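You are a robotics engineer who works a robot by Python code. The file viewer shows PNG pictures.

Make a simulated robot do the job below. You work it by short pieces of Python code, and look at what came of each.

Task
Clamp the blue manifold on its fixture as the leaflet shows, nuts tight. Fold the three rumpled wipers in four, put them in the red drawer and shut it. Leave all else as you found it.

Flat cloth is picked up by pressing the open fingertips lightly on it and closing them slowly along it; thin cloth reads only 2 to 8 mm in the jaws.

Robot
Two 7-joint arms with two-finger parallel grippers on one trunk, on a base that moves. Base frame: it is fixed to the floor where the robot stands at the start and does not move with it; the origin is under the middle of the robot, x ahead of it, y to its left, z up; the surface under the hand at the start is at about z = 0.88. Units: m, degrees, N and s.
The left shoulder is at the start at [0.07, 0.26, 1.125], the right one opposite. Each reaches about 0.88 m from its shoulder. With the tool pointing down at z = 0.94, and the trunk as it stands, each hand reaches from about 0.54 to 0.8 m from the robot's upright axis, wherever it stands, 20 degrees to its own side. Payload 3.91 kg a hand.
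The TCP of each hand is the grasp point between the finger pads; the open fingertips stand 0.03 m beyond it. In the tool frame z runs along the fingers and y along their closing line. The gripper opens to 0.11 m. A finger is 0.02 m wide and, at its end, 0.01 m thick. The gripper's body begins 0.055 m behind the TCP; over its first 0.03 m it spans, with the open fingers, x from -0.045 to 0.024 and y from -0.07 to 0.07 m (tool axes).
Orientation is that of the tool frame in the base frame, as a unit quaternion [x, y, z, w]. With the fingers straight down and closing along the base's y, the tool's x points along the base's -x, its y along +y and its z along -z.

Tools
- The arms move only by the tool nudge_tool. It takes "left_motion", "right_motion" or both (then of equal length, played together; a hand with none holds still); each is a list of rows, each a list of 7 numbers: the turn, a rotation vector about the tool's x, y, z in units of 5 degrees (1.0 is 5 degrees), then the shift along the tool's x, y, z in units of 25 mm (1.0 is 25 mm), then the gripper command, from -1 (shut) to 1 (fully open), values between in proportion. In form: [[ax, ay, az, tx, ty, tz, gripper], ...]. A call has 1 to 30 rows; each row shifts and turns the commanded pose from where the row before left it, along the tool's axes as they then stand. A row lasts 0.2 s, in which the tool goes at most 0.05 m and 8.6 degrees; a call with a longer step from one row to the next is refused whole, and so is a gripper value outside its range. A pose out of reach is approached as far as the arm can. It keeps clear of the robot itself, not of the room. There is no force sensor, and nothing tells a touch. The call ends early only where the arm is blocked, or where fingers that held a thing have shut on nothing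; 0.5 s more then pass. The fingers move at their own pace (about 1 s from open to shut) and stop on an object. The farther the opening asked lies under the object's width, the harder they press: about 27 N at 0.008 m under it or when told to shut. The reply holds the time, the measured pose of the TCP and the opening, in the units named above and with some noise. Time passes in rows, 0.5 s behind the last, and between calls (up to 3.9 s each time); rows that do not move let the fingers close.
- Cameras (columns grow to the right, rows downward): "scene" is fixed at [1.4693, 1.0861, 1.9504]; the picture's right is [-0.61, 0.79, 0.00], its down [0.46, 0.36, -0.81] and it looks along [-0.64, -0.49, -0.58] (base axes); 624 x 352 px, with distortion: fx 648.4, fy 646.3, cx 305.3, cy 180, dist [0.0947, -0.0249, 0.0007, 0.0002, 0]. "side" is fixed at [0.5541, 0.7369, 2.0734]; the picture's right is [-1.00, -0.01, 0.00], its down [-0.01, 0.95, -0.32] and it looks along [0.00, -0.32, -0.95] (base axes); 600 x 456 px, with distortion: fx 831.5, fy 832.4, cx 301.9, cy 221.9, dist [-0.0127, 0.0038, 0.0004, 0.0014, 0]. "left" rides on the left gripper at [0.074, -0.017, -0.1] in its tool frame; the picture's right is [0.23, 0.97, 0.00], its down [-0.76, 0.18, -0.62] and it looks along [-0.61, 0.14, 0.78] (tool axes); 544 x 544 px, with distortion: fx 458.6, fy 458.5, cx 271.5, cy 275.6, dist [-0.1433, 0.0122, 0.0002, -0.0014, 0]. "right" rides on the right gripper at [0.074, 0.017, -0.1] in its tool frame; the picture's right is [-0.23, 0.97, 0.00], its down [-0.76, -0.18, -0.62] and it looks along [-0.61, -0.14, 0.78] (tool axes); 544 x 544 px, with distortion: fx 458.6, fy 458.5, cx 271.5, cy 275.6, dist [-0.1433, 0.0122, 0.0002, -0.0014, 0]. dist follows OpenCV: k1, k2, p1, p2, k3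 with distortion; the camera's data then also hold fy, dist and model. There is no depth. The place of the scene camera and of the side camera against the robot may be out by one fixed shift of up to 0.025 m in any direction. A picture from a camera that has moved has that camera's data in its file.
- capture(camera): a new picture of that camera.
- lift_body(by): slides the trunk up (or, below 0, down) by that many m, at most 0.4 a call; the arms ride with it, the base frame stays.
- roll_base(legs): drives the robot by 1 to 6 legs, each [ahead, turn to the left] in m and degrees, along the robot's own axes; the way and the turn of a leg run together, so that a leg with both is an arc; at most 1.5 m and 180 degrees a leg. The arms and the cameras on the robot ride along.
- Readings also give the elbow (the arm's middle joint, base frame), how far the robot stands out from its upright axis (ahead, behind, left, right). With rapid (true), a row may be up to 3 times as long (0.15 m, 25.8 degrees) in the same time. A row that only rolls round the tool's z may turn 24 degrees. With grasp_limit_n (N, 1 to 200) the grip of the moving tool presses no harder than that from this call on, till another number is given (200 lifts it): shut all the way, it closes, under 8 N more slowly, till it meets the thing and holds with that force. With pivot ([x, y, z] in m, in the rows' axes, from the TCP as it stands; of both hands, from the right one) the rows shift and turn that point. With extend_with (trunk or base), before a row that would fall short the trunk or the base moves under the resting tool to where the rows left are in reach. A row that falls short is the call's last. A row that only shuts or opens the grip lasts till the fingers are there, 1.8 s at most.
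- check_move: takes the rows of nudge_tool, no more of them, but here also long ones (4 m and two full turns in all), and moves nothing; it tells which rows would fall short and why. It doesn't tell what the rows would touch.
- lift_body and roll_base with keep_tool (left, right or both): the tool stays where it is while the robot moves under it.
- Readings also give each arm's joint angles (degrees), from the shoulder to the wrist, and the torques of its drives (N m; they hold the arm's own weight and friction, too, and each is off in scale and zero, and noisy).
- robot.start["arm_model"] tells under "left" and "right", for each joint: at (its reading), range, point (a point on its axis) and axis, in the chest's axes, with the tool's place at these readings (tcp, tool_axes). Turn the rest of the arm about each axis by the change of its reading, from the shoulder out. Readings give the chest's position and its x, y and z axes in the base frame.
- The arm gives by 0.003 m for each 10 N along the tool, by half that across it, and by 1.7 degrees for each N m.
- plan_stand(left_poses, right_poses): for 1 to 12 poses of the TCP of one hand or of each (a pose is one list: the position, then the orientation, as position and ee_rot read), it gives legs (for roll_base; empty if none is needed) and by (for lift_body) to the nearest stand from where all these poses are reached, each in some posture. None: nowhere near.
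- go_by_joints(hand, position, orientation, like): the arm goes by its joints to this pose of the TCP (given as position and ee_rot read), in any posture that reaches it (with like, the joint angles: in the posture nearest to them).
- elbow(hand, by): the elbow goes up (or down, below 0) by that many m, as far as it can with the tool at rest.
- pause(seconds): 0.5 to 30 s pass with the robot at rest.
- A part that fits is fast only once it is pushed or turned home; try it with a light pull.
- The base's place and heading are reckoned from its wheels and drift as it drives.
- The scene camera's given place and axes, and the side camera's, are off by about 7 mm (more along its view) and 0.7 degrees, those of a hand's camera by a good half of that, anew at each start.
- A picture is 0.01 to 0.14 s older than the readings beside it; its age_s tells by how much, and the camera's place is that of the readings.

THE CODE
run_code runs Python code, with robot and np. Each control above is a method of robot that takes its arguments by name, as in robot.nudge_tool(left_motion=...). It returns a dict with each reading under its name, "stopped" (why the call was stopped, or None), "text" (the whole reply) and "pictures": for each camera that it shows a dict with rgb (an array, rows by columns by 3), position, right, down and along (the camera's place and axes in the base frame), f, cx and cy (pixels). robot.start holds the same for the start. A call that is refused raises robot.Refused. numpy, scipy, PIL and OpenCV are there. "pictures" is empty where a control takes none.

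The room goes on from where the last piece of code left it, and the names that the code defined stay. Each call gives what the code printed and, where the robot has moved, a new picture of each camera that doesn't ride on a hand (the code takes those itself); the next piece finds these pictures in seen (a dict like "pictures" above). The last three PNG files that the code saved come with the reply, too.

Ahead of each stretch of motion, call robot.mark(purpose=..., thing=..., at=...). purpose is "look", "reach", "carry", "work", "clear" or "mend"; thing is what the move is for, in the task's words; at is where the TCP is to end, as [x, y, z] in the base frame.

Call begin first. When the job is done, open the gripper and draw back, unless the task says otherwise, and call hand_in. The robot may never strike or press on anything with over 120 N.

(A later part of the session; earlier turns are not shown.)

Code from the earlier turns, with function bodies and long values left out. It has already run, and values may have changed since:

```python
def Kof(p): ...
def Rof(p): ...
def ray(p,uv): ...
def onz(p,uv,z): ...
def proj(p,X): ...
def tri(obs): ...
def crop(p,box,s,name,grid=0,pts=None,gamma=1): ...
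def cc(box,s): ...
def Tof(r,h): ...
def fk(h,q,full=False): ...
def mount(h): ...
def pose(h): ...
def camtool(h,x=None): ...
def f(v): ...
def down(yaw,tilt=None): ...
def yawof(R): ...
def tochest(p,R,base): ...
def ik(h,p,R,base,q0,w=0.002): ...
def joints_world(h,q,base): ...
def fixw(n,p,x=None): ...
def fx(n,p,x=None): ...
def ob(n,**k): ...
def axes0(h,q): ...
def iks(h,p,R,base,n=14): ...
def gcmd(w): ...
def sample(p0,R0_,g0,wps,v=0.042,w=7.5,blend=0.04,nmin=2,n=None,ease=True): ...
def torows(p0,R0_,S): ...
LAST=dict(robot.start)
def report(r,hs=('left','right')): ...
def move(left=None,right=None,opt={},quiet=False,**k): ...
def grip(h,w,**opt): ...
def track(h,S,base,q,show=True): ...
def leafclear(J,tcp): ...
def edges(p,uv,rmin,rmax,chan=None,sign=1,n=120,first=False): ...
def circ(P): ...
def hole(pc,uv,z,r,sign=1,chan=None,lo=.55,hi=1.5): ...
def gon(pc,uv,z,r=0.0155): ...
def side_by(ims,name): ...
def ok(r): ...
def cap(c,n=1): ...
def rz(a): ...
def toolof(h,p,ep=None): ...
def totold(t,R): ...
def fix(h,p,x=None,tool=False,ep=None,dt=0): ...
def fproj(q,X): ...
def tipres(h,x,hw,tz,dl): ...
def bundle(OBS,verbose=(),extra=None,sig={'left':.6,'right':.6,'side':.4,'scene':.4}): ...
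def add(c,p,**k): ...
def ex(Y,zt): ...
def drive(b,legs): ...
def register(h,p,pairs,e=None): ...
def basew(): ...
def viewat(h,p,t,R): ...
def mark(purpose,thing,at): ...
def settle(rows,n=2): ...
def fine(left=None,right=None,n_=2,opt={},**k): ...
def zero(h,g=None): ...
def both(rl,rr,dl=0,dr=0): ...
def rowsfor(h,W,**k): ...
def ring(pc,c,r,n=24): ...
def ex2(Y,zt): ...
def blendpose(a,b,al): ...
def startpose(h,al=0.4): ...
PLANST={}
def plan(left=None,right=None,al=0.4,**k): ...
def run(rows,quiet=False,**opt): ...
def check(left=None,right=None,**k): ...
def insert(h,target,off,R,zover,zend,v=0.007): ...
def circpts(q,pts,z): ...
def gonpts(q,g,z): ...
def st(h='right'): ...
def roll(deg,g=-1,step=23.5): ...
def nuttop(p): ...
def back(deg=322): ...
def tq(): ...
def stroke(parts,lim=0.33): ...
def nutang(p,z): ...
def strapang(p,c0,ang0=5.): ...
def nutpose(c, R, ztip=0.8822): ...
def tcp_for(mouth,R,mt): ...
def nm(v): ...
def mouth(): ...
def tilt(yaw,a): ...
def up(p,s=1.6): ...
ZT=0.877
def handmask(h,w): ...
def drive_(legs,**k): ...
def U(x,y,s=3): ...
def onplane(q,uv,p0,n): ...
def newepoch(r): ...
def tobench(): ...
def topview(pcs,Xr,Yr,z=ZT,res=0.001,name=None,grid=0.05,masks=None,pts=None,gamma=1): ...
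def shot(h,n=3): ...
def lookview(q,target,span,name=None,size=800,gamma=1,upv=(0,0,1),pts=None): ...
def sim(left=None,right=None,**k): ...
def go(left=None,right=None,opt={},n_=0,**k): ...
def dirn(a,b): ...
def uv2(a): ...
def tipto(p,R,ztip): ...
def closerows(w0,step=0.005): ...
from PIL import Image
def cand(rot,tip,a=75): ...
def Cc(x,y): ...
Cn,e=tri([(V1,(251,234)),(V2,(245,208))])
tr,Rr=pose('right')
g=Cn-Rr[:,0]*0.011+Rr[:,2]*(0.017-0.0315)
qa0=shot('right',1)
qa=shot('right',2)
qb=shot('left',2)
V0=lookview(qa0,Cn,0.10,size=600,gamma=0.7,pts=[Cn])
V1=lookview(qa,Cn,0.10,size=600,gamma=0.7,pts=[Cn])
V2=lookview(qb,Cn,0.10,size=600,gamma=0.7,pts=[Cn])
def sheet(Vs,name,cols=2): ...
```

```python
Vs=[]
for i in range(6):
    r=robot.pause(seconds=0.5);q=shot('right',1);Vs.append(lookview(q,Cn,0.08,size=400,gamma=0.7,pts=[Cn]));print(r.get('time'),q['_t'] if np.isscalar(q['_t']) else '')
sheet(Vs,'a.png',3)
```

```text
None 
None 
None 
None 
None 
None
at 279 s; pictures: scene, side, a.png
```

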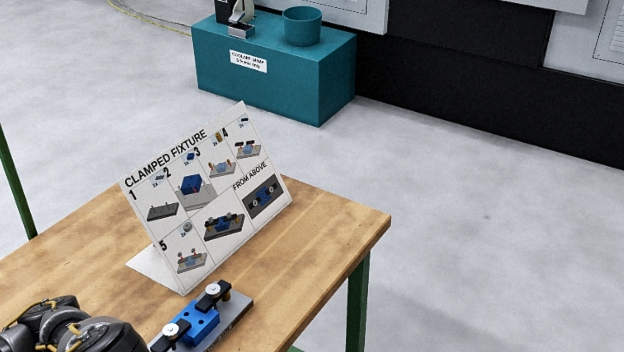

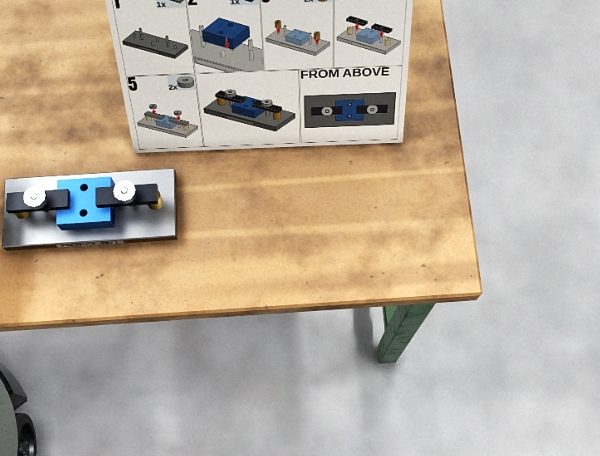

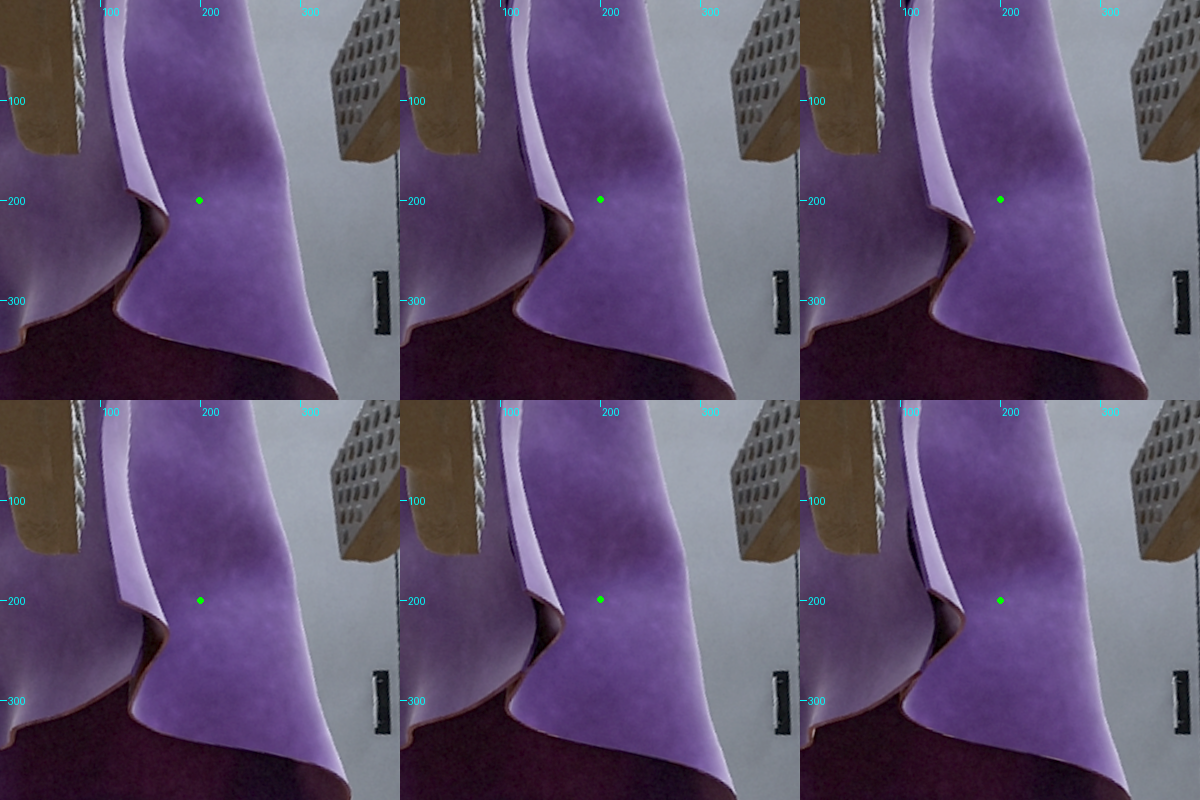

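```python
Vs=[]
for s in [0.95,0.95,0.7]:
    r=robot.pause(seconds=s);q=shot('right',1);Vs.append(lookview(q,Cn,0.08,size=400,gamma=0.7,pts=[Cn]));print(r['text'][:60])
    q=shot('left',1);Vs.append(lookview(q,Cn,0.12,size=400,gamma=0.7,pts=[Cn]))
sheet(Vs[::2]+Vs[1::2],'a.png',3)
```

```text
time_s: 280.1
left_position: [1.6817, 0.153, 1.3539]
left_ee
time_s: 281.1
left_position: [1.6817, 0.153, 1.3539]
left_ee
time_s: 281.8
left_position: [1.6817, 0.153, 1.3539]
left_ee
at 282 s; pictures: scene, side, a.png
```

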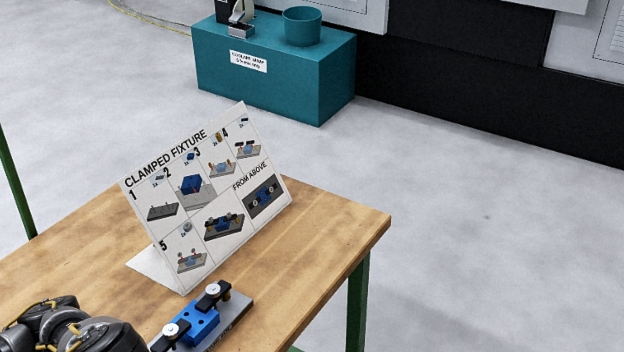

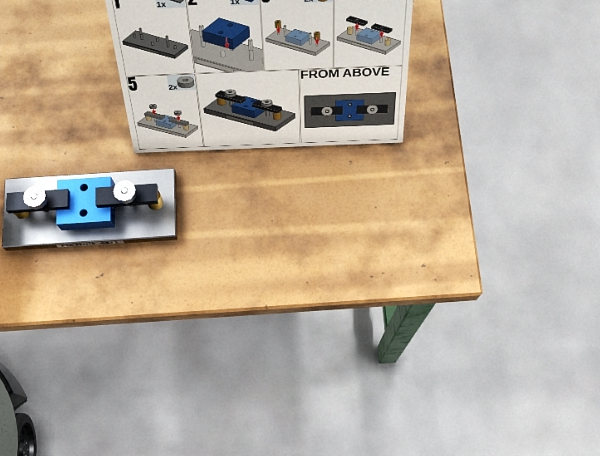

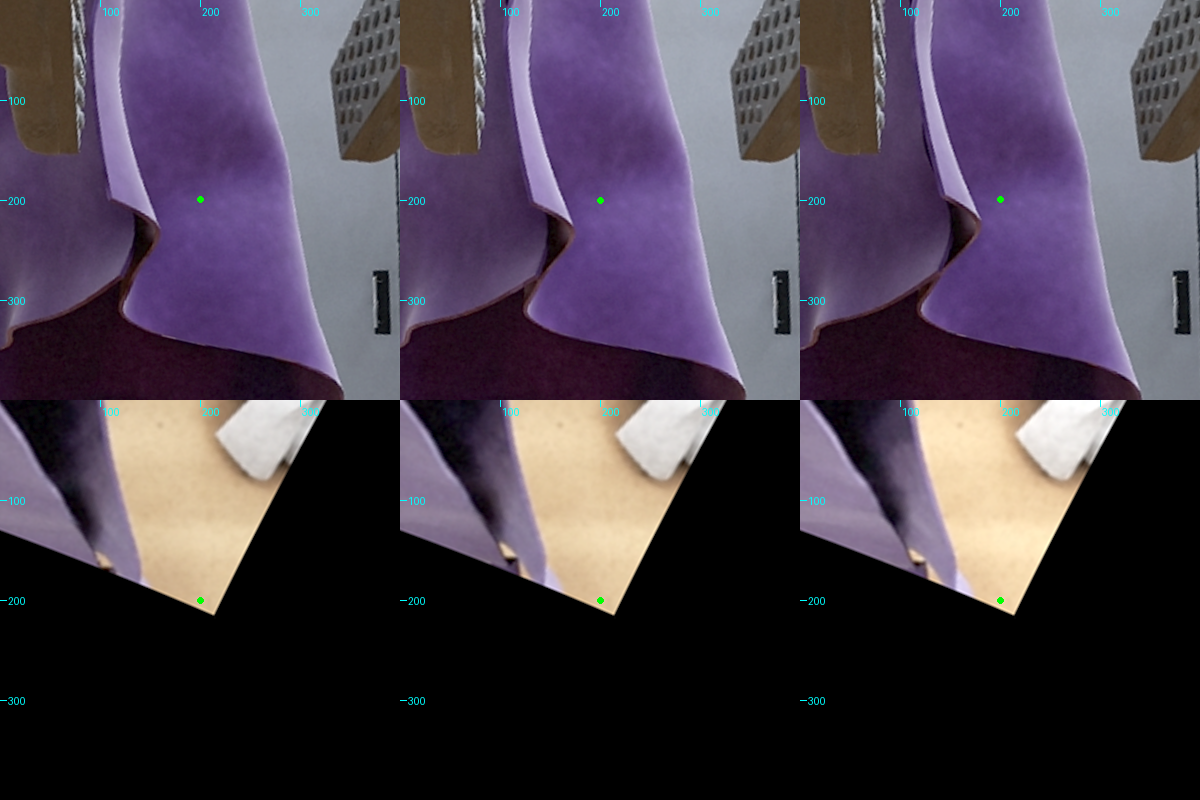

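```python
g2=g+Rr[:,1]*0.016
mark('reach','purple wiper',g2)
go(None,[(g2-Rr[:,2]*0.022,Rr,0.04),(g2,Rr,0.04)],v=0.015,blend=0.01)
qa=shot('right',1);V1=lookview(qa,Cn+Rr[:,1]*0.015,0.10,'a.png',size=700,gamma=0.7)
```

```text
t 283.2 stopped: None base [1.4306, 0.7052, -83.7] chest z 1.279
  right [0.3858 0.0569 1.0851] yaw 47.6 z [ 0.654  0.712 -0.255] w 0.0403 q [54.0, 15.4, -77.4, 116.3, -0.9, -54.5, 58.8] tq [17.88, -4.11, 7.23, 4.66, 1.39, 0.39, 0.16] elb [1.144, 0.296, 1.065]
at 283 s; pictures: scene, side, a.png
```

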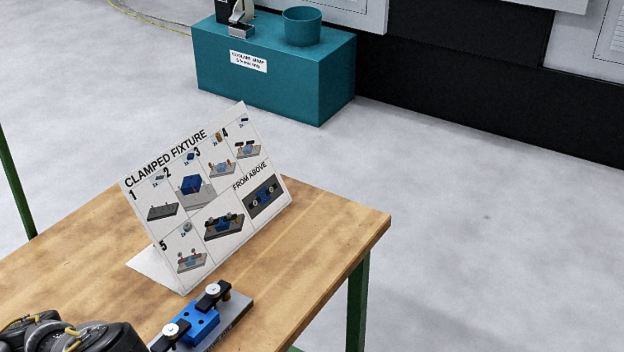

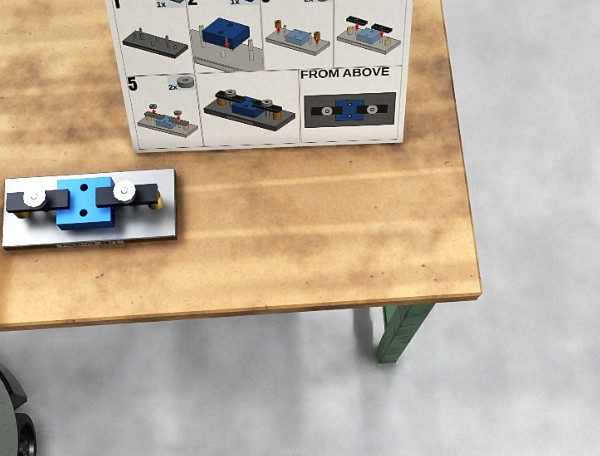

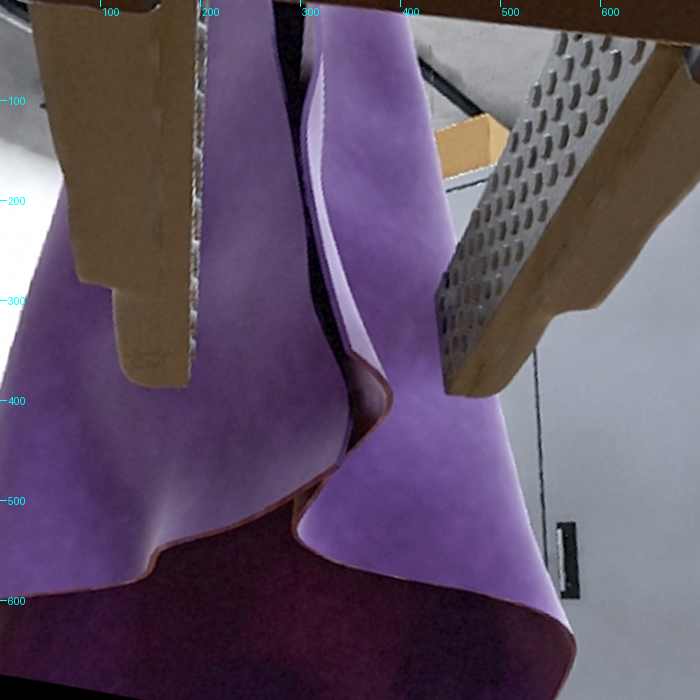

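```python
run({'right':[[0,0,0,0,0,0.08,gcmd(0.025)],[0,0,0,0,0,0,-1]]})
qa=shot('right',1);V1=lookview(qa,Cn+Rr[:,1]*0.015,0.10,'a.png',size=700,gamma=0.7)
```

```text
t 284.0 stopped: None base [1.4306, 0.7052, -83.7] chest z 1.279
  right [0.3875 0.0582 1.0841] yaw 47.6 z [ 0.654  0.712 -0.255] w 0.002 q [54.0, 15.3, -77.4, 115.8, -0.9, -54.1, 58.7] tq [17.85, -4.1, 7.61, 4.96, 1.45, 0.4, 0.13] elb [1.145, 0.296, 1.065]
at 285 s; pictures: scene, side, a.png
```

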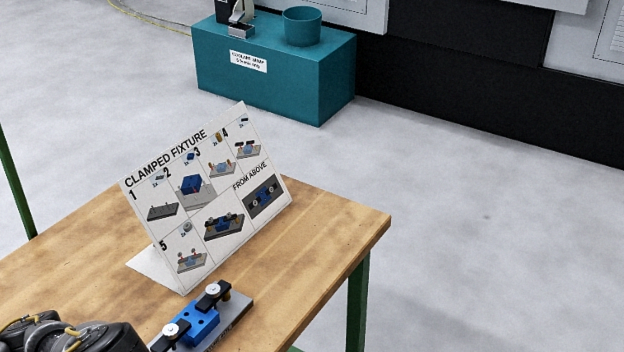

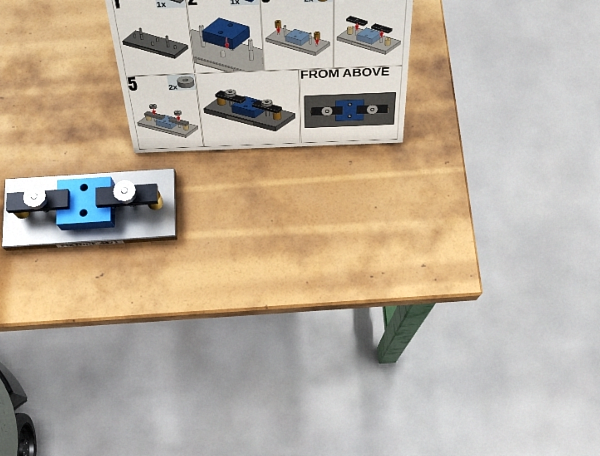

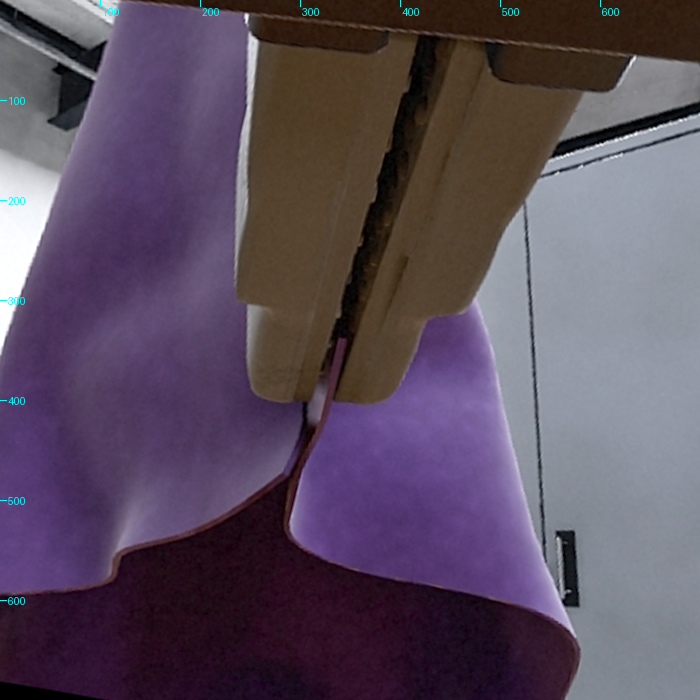

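```python
tr,Rr=pose('right')
d=ray(V1,(341,339))[0];o=V1['position'];s=((tr-o)@Rr[:,1])/(d@Rr[:,1]);print('corner in right tool',(o+s*d-tr)@Rr)
def tp(p,R,d=0.0315): return np.array(p,float)-R[:,2]*d
bw=basew()
for z in (0.89,1.0,1.2):
  for h,Y,yaw in (('left',0.31,-90),('right',0.04,90),('left',0.08,-90),('right',-0.19,90),('left',-0.12,-90),('right',-0.39,90)):
    s=''
    for X in (0.08,0.12,0.16,0.2,0.25,0.35,0.42,0.48):
        R=tilt(yaw,13);r=robot.check_move(**{h+'_motion':[[0,0,0,0,0,0,-1]]}) if False else None
        q,e=ik(h,tp((X,Y,z),R),R,bw,LAST[h+'_joint angles'])[:2]
        s+=' %.2f:%s'%(X,'ok(%d)'%q[3] if e<0.5 else '--')
    print(z,h,Y,s)
```

```text
corner in right tool [0.0092 0.     0.013 ]
0.89 left 0.31  0.08:-- 0.12:ok(142) 0.16:ok(136) 0.20:ok(130) 0.25:ok(122) 0.35:ok(103) 0.42:ok(88) 0.48:ok(71)
0.89 right 0.04  0.08:-- 0.12:-- 0.16:ok(115) 0.20:ok(110) 0.25:ok(101) 0.35:ok(80) 0.42:ok(57) 0.48:ok(38)
0.89 left 0.08  0.08:-- 0.12:-- 0.16:ok(142) 0.20:ok(136) 0.25:ok(127) 0.35:ok(108) 0.42:ok(93) 0.48:ok(77)
0.89 right -0.19  0.08:-- 0.12:-- 0.16:ok(143) 0.20:ok(137) 0.25:ok(128) 0.35:ok(107) 0.42:ok(88) 0.48:ok(69)
0.89 left -0.12  0.08:ok(129) 0.12:ok(125) 0.16:ok(121) 0.20:ok(116) 0.25:ok(109) 0.35:ok(90) 0.42:ok(74) 0.48:ok(55)
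0.89 right -0.39  0.08:-- 0.12:-- 0.16:ok(140) 0.20:ok(134) 0.25:ok(125) 0.35:ok(103) 0.42:ok(85) 0.48:ok(66)
1.0 left 0.31  0.08:-- 0.12:-- 0.16:-- 0.20:ok(139) 0.25:ok(129) 0.35:ok(110) 0.42:ok(94) 0.48:ok(77)
1.0 right 0.04  0.08:-- 0.12:-- 0.16:-- 0.20:ok(117) 0.25:ok(109) 0.35:ok(87) 0.42:ok(65) 0.48:ok(43)
1.0 left 0.08  0.08:-- 0.12:-- 0.16:-- 0.20:ok(143) 0.25:ok(135) 0.35:ok(115) 0.42:ok(99) 0.48:ok(83)
1.0 right -0.19  0.08:-- 0.12:-- 0.16:-- 0.20:-- 0.25:ok(136) 0.35:ok(114) 0.42:ok(95) 0.48:ok(75)
1.0 left -0.12  0.08:ok(137) 0.12:ok(133) 0.16:ok(128) 0.20:ok(123) 0.25:ok(115) 0.35:ok(97) 0.42:ok(81) 0.48:ok(63)
1.0 right -0.39  0.08:-- 0.12:-- 0.16:-- 0.20:ok(143) 0.25:ok(133) 0.35:ok(110) 0.42:ok(90) 0.48:ok(70)
1.2 left 0.31  0.08:-- 0.12:-- 0.16:ok(141) 0.20:ok(134) 0.25:ok(125) 0.35:ok(104) 0.42:ok(87) 0.48:ok(68)
1.2 right 0.04  0.08:ok(127) 0.12:ok(124) 0.16:ok(119) 0.20:ok(113) 0.25:ok(104) 0.35:ok(80) 0.42:ok(57) 0.48:ok(51)
1.2 left 0.08  0.08:-- 0.12:-- 0.16:-- 0.20:ok(140) 0.25:ok(131) 0.35:ok(111) 0.42:ok(94) 0.48:ok(78)
1.2 right -0.19  0.08:-- 0.12:-- 0.16:-- 0.20:ok(141) 0.25:ok(131) 0.35:ok(108) 0.42:ok(89) 0.48:ok(68)
1.2 left -0.12  0.08:ok(133) 0.12:ok(129) 0.16:ok(124) 0.20:ok(119) 0.25:ok(111) 0.35:ok(92) 0.42:ok(75) 0.48:ok(56)
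1.2 right -0.39  0.08:-- 0.12:-- 0.16:-- 0.20:ok(138) 0.25:ok(128) 0.35:ok(105) 0.42:ok(86) 0.48:ok(64)
at 285 s; pictures: none, as the robot has not moved
```

```python
RLf=tilt(-90,13);RRf=tilt(90,8)
pl=tp((0.23,0.300,1.205),RLf);pr=tp((0.23,0.043,1.20),RRf)
sim([(pl,RLf,0)],[(pr,RRf,0)],w=5.5)
mark('work','purple wiper',pr)
go([(pl,RLf,0)],[(pr,RRf,0)],w=5.5,v=0.03)
qa=shot('right',1); qb=shot('left',1)
sheet([up(qb,1.5),up(qa,1.5)],'a.png')
```

```text
left 16 rows; end q [ 166.   56. -143.  129.  -66.   43.   67.] max err 0.00 elbow [0.02 0.51 1.49]
right 16 rows; end q [119.  -7. -77. 102. -84.  26. 116.] max err 0.00 elbow [ 0.27 -0.24  1.46]
t 288.5 stopped: None base [1.4306, 0.7052, -83.7] chest z 1.2782
  left [0.2306 0.3072 1.2353] yaw -90.0 z [ 0.002 -0.223 -0.975] w 0.0029 q [157.1, 60.6, -128.9, 129.4, -75.7, 42.3, 66.6] tq [8.14, -13.07, 4.87, -5.11, 0.24, 0.05, -0.09] elb [2.026, 0.601, 1.461]
  right [0.2293 0.0387 1.231 ] yaw 90.0 z [ 0.     0.139 -0.99 ] w 0.002 q [127.3, -5.2, -88.0, 104.8, -68.6, 31.5, 120.2] tq [15.96, 3.96, 6.66, -3.67, 0.44, -0.06, 0.08] elb [1.278, 0.32, 1.506]
at 291 s; pictures: scene, side, a.png
```

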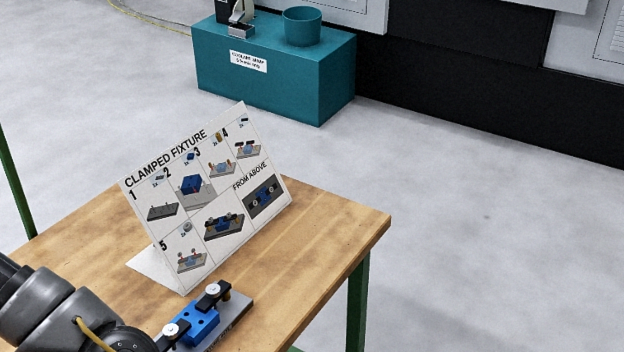

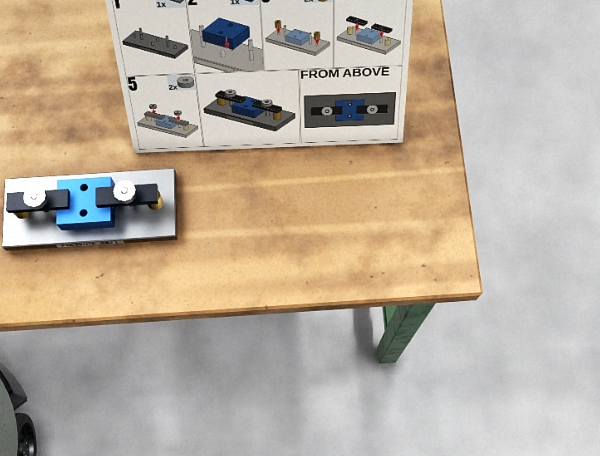

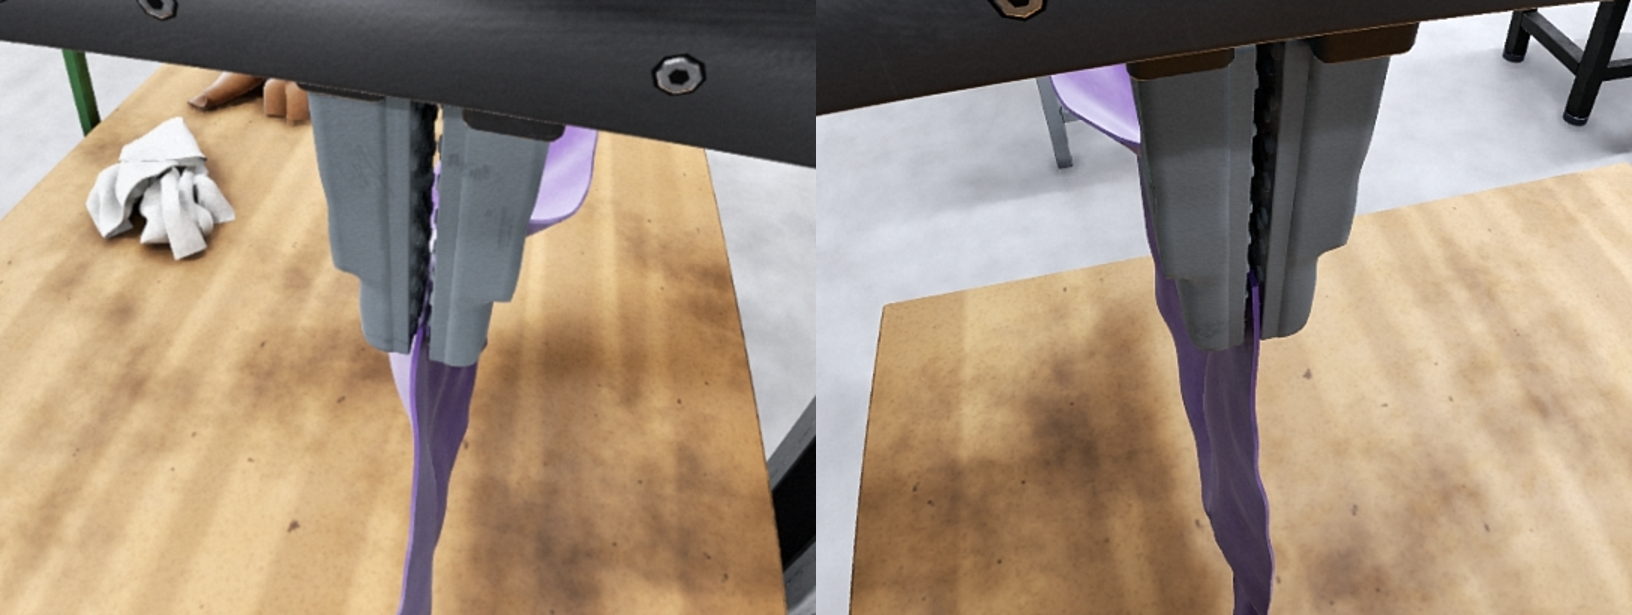

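```python
YL,YR=0.309,0.037
path=[(0.195,0.295),(0.215,0.262),(0.392,0.112),(0.335,0.085),(0.255,0.05)]
WL=[(tp((x,YL,ZT+h+0.004),RLf),RLf,0) for x,h in path];WR=[(tp((x,YR,ZT+h-0.003),RRf),RRf,0) for x,h in path]
sim(WL,WR,v=0.028,blend=0.03)
mark('work','purple wiper',WR[-1][0])
r=go(WL,WR,v=0.028,blend=0.03)
qa=shot('right',2); qb=shot('left',2)
sheet([up(qb,1.5),up(qa,1.5)],'a.png')
topview([qb],(0.10,0.42),(0.0,0.40),z=ZT+0.002,res=0.0006,name='b.png');topview([qa],(0.10,0.42),(-0.06,0.34),z=ZT+0.002,res=0.0006,name='c.png');
```

```text
left 18 rows; end q [ 115.   62. -140.  125.  -50.    2.   56.] max err 0.00 elbow [0.12 0.53 1.34]
right 18 rows; end q [  98.  -11. -112.  103.  -58.   -1.  114.] max err 0.00 elbow [ 0.31 -0.21  1.32]
t 295.9 stopped: None base [1.4306, 0.7052, -83.7] chest z 1.2792
  left [0.2551 0.315  0.9614] yaw -90.0 z [ 0.002 -0.223 -0.975] w 0.0029 q [104.2, 66.1, -123.6, 125.2, -59.0, 0.3, 55.1] tq [12.02, -4.56, 5.5, -0.41, 0.17, 0.15, -0.15] elb [2.051, 0.526, 1.306]
  right [0.2546 0.0337 0.9559] yaw 89.9 z [ 0.    0.14 -0.99] w 0.002 q [97.3, -10.7, -111.9, 103.2, -58.3, -1.3, 113.4] tq [17.95, -1.37, 7.25, -0.27, 0.27, -0.19, 0.11] elb [1.319, 0.256, 1.315]
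at 296 s; pictures: scene, side, a.png, b.png, c.png
```

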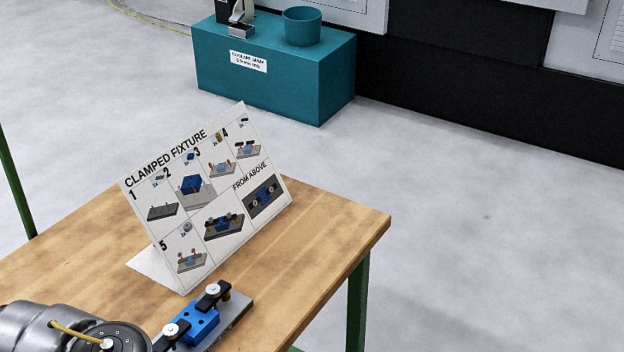

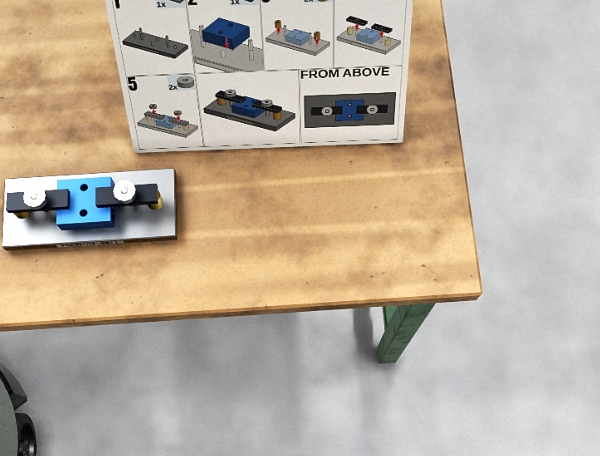

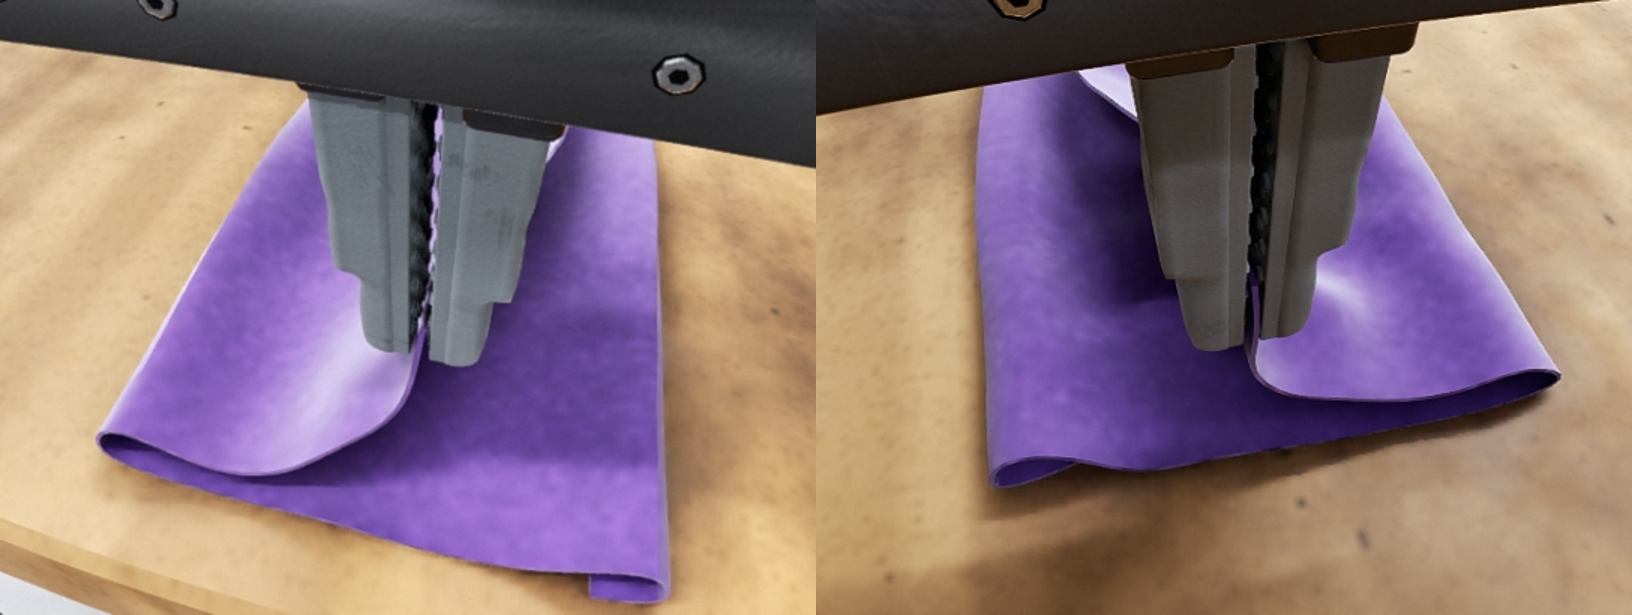

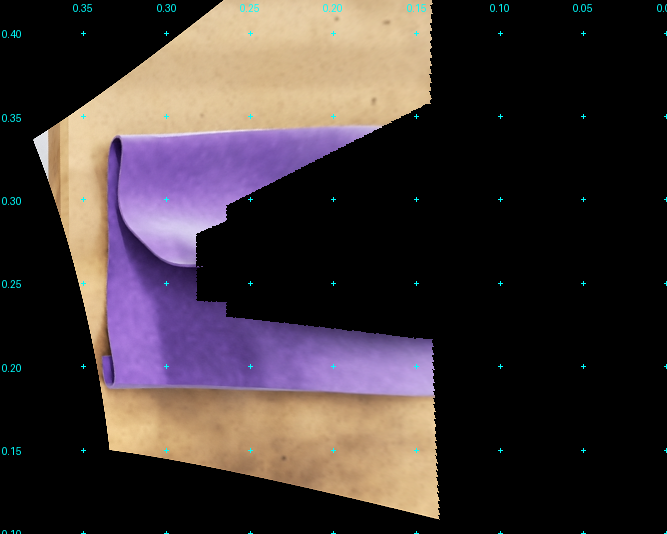

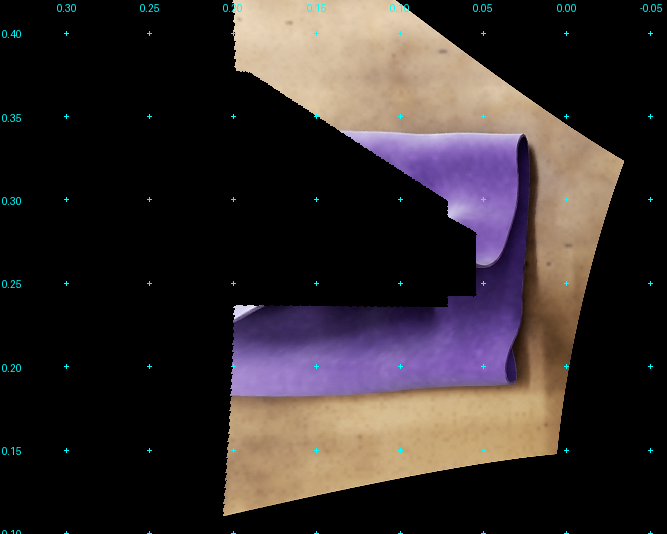

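```python
YL,YR=0.319,0.036
path=[(0.35,0.09),(0.42,0.095),(0.478,0.08)]
path2=[(0.39,0.085),(0.29,0.05)]
f=lambda P:([(tp((x,YL,ZT+h+0.004),RLf),RLf,0) for x,h in P],[(tp((x,YR,ZT+h-0.003),RRf),RRf,0) for x,h in P])
WL,WR=f(path+path2)
sim(WL,WR,v=0.028,blend=0.012)
mark('mend','purple wiper',WR[-1][0])
r=go(WL,WR,v=0.026,blend=0.012)
qa=shot('right',2); qb=shot('left',2)
sheet([up(qb,1.5),up(qa,1.5)],'a.png')
sheet([topview([qb],(0.15,0.45),(0.1,0.40),z=ZT+0.002,res=0.0005),topview([qa],(0.15,0.45),(-0.06,0.24),z=ZT+0.002,res=0.0005)],'b.png')
```

```text
left 17 rows; end q [ 104.   63. -124.  117.  -58.    5.   51.] max err 0.00 elbow [0.13 0.53 1.31]
right 17 rows; end q [  98.  -10. -114.   97.  -56.    3.  108.] max err 0.00 elbow [ 0.31 -0.22  1.32]
t 300.2 stopped: None base [1.4306, 0.7052, -83.7] chest z 1.2797
  left [0.2897 0.3257 0.9613] yaw -89.9 z [-0.001 -0.227 -0.974] w 0.0029 q [103.6, 63.5, -122.9, 117.2, -58.7, 4.6, 50.9] tq [12.49, -4.11, 5.45, -0.57, 0.37, 0.01, -0.13] elb [2.045, 0.51, 1.309]
  right [0.2901 0.0325 0.9557] yaw 89.8 z [-0.001  0.139 -0.99 ] w 0.002 q [96.5, -9.3, -111.8, 96.9, -58.8, 1.6, 106.7] tq [20.01, -1.42, 7.28, -0.73, 0.34, 0.04, 0.03] elb [1.31, 0.252, 1.31]
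at 300 s; pictures: scene, side, a.png, b.png
```

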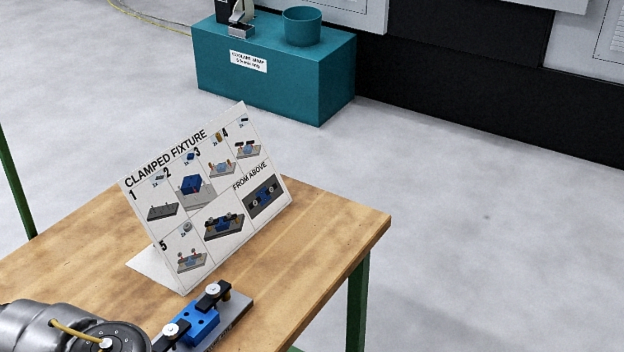

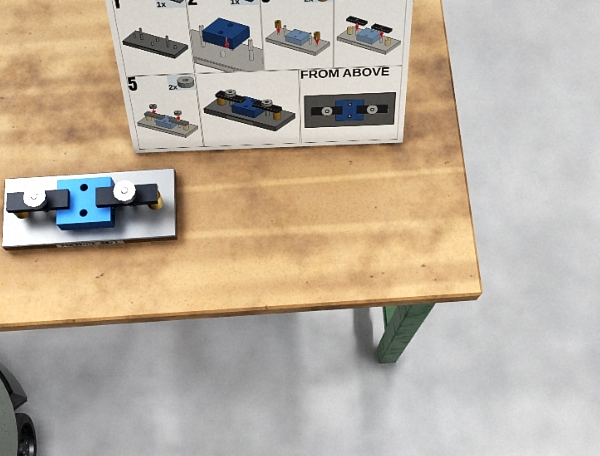

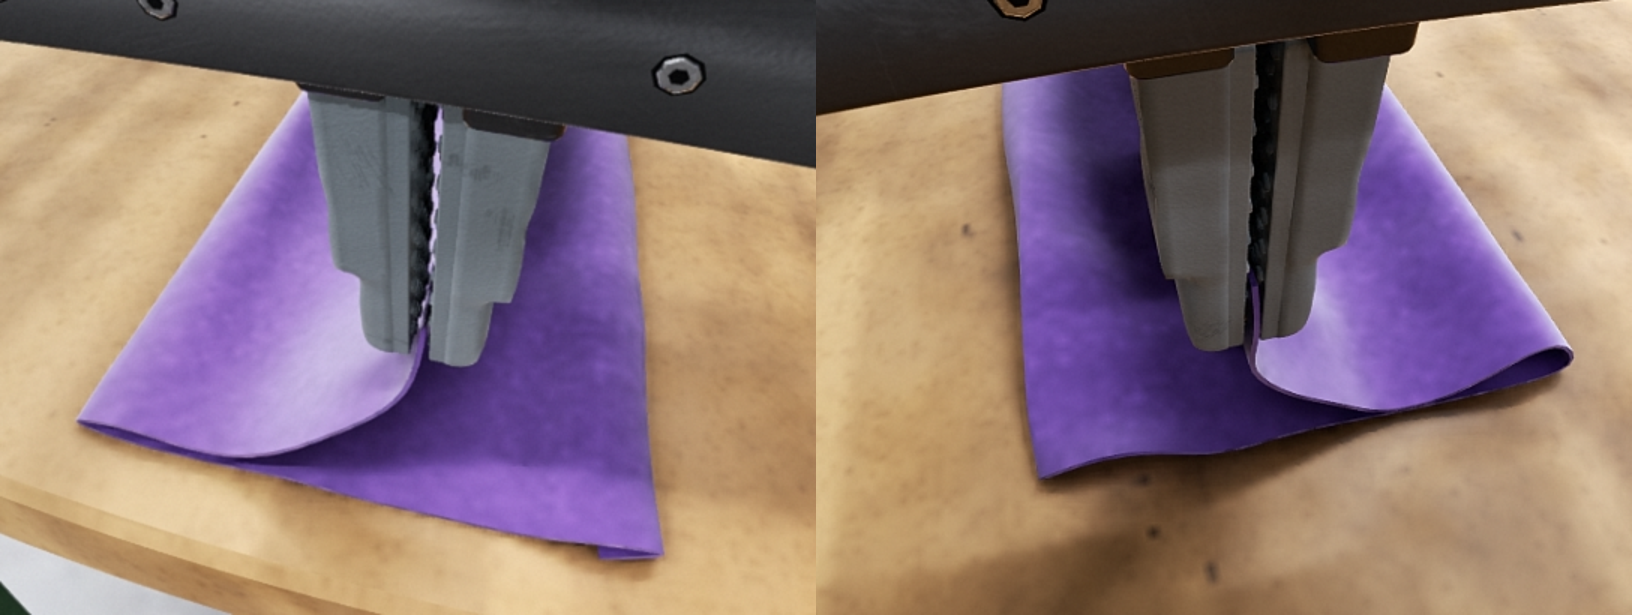

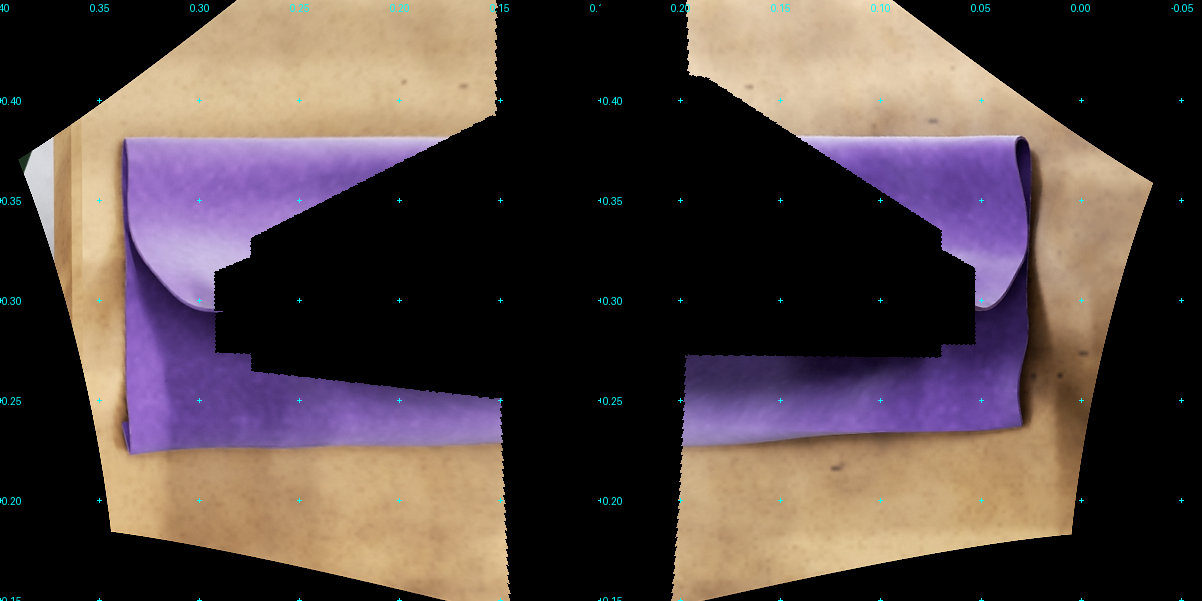

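```python
WL,WR=f([(0.285,0.15),(0.18,0.265)])
mark('mend','purple wiper',WR[-1][0])
WL2,WR2=f([(0.178,0.325)])
rows,S=plan(WL,WR,v=0.035);keep=dict(PLANST)
r=go(WL+WL2,WR+WR2,v=0.024,blend=0.04)
robot.pause(seconds=0.6)
qa=shot('right',1); qb=shot('left',1)
sheet([Image.fromarray(qb['rgb'][::-1,::-1]).resize((800,800)),Image.fromarray(qa['rgb'][::-1,::-1]).resize((800,800))],'a.png')
```

```text
t 303.8 stopped: None base [1.4306, 0.7052, -83.7] chest z 1.2791
  left [0.1784 0.3269 1.2366] yaw -89.9 z [-0.002 -0.226 -0.974] w 0.0029 q [164.7, 68.6, -127.0, 136.8, -83.7, 46.9, 66.6] tq [5.23, -14.7, 4.05, -5.1, 0.36, -0.06, -0.14] elb [2.047, 0.641, 1.429]
  right [0.1774 0.0317 1.2299] yaw 89.8 z [-0.002  0.139 -0.99 ] w 0.002 q [127.4, -5.4, -82.0, 114.3, -68.4, 29.9, 131.5] tq [13.55, 3.68, 6.21, -3.78, 0.4, -0.19, 0.04] elb [1.279, 0.322, 1.51]
at 306 s; pictures: scene, side, a.png
```

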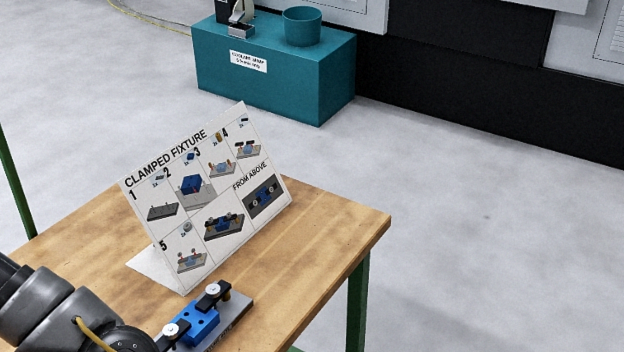

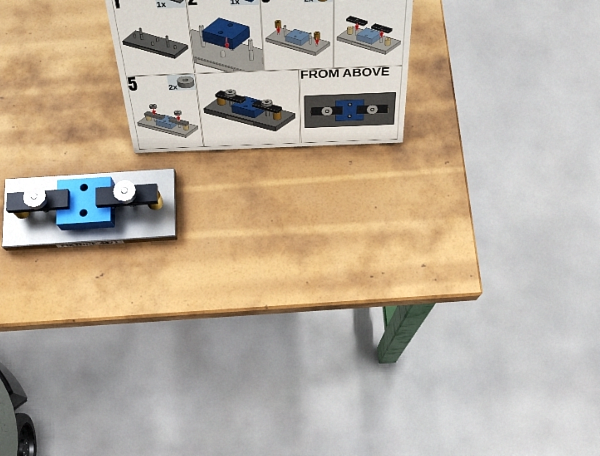

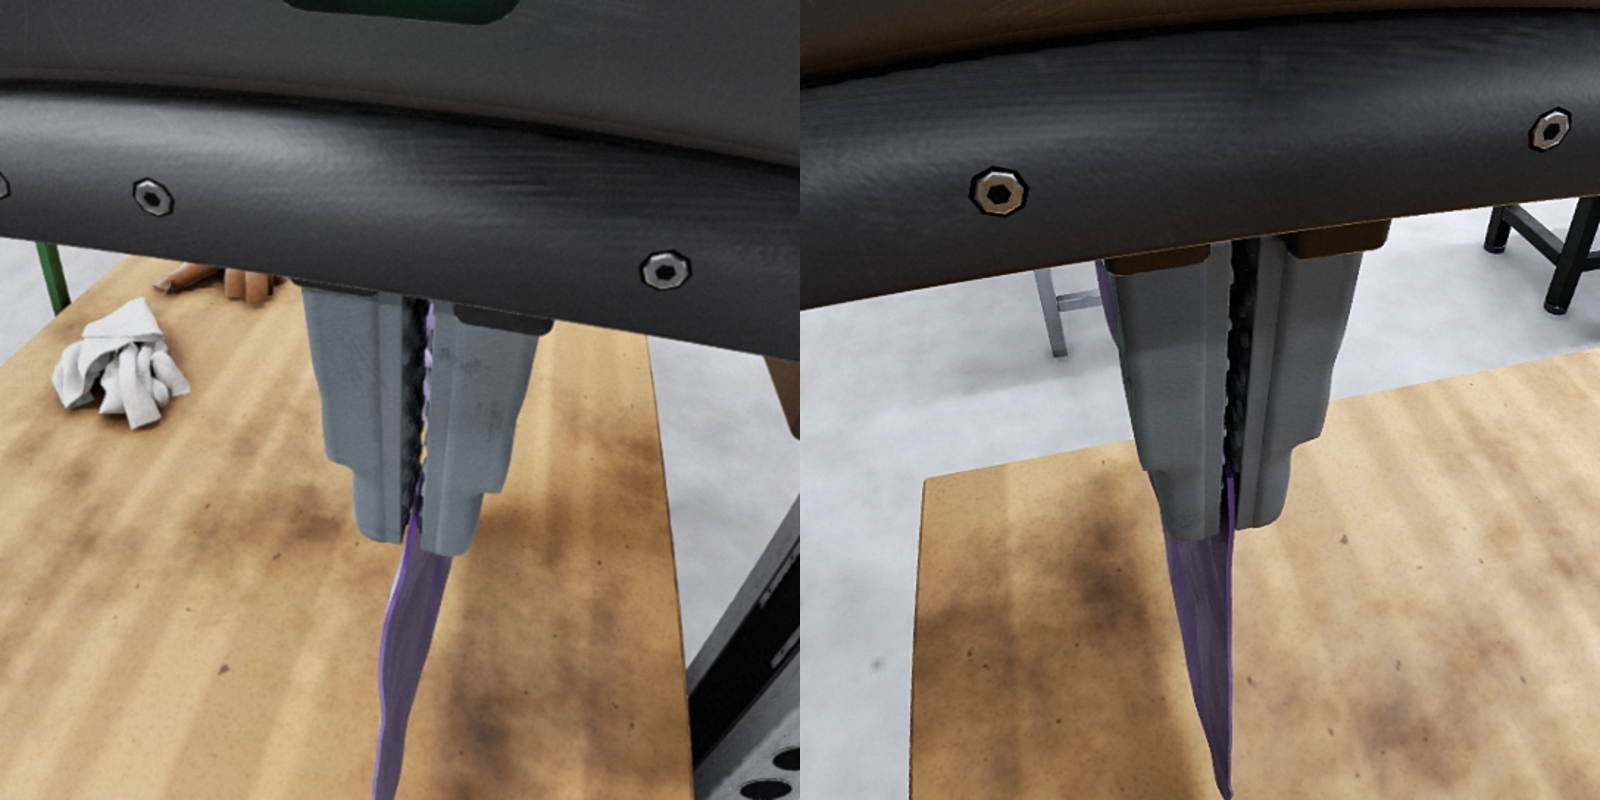

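```python
WL,WR=f([(0.232,0.283),(0.412,0.11),(0.35,0.085),(0.268,0.05)])
mark('work','purple wiper',WR[-1][0])
r=go(WL,WR,v=0.03,blend=0.02)
qa=shot('right',2); qb=shot('left',2)
sheet([up(qb,1.5),up(qa,1.5)],'a.png')
sheet([topview([qb],(0.13,0.43),(0.1,0.40),z=ZT+0.002,res=0.0005),topview([qa],(0.13,0.43),(-0.06,0.24),z=ZT+0.002,res=0.0005)],'b.png')
```

```text
t 310.3 stopped: None base [1.4306, 0.7052, -83.7] chest z 1.2812
  left [0.2683 0.3263 0.9617] yaw -90.0 z [ 0.001 -0.224 -0.975] w 0.0029 q [102.9, 66.2, -121.8, 121.4, -59.9, 2.2, 51.9] tq [11.64, -4.49, 5.12, -0.79, 0.36, 0.02, -0.17] elb [2.052, 0.525, 1.305]
  right [0.2678 0.0322 0.9557] yaw 89.9 z [ 0.004  0.143 -0.99 ] w 0.002 q [96.6, -9.8, -111.7, 101.2, -58.7, -1.1, 110.8] tq [18.73, -0.43, 7.08, -0.16, 0.31, -0.03, 0.02] elb [1.314, 0.253, 1.312]
at 310 s; pictures: scene, side, a.png, b.png
```

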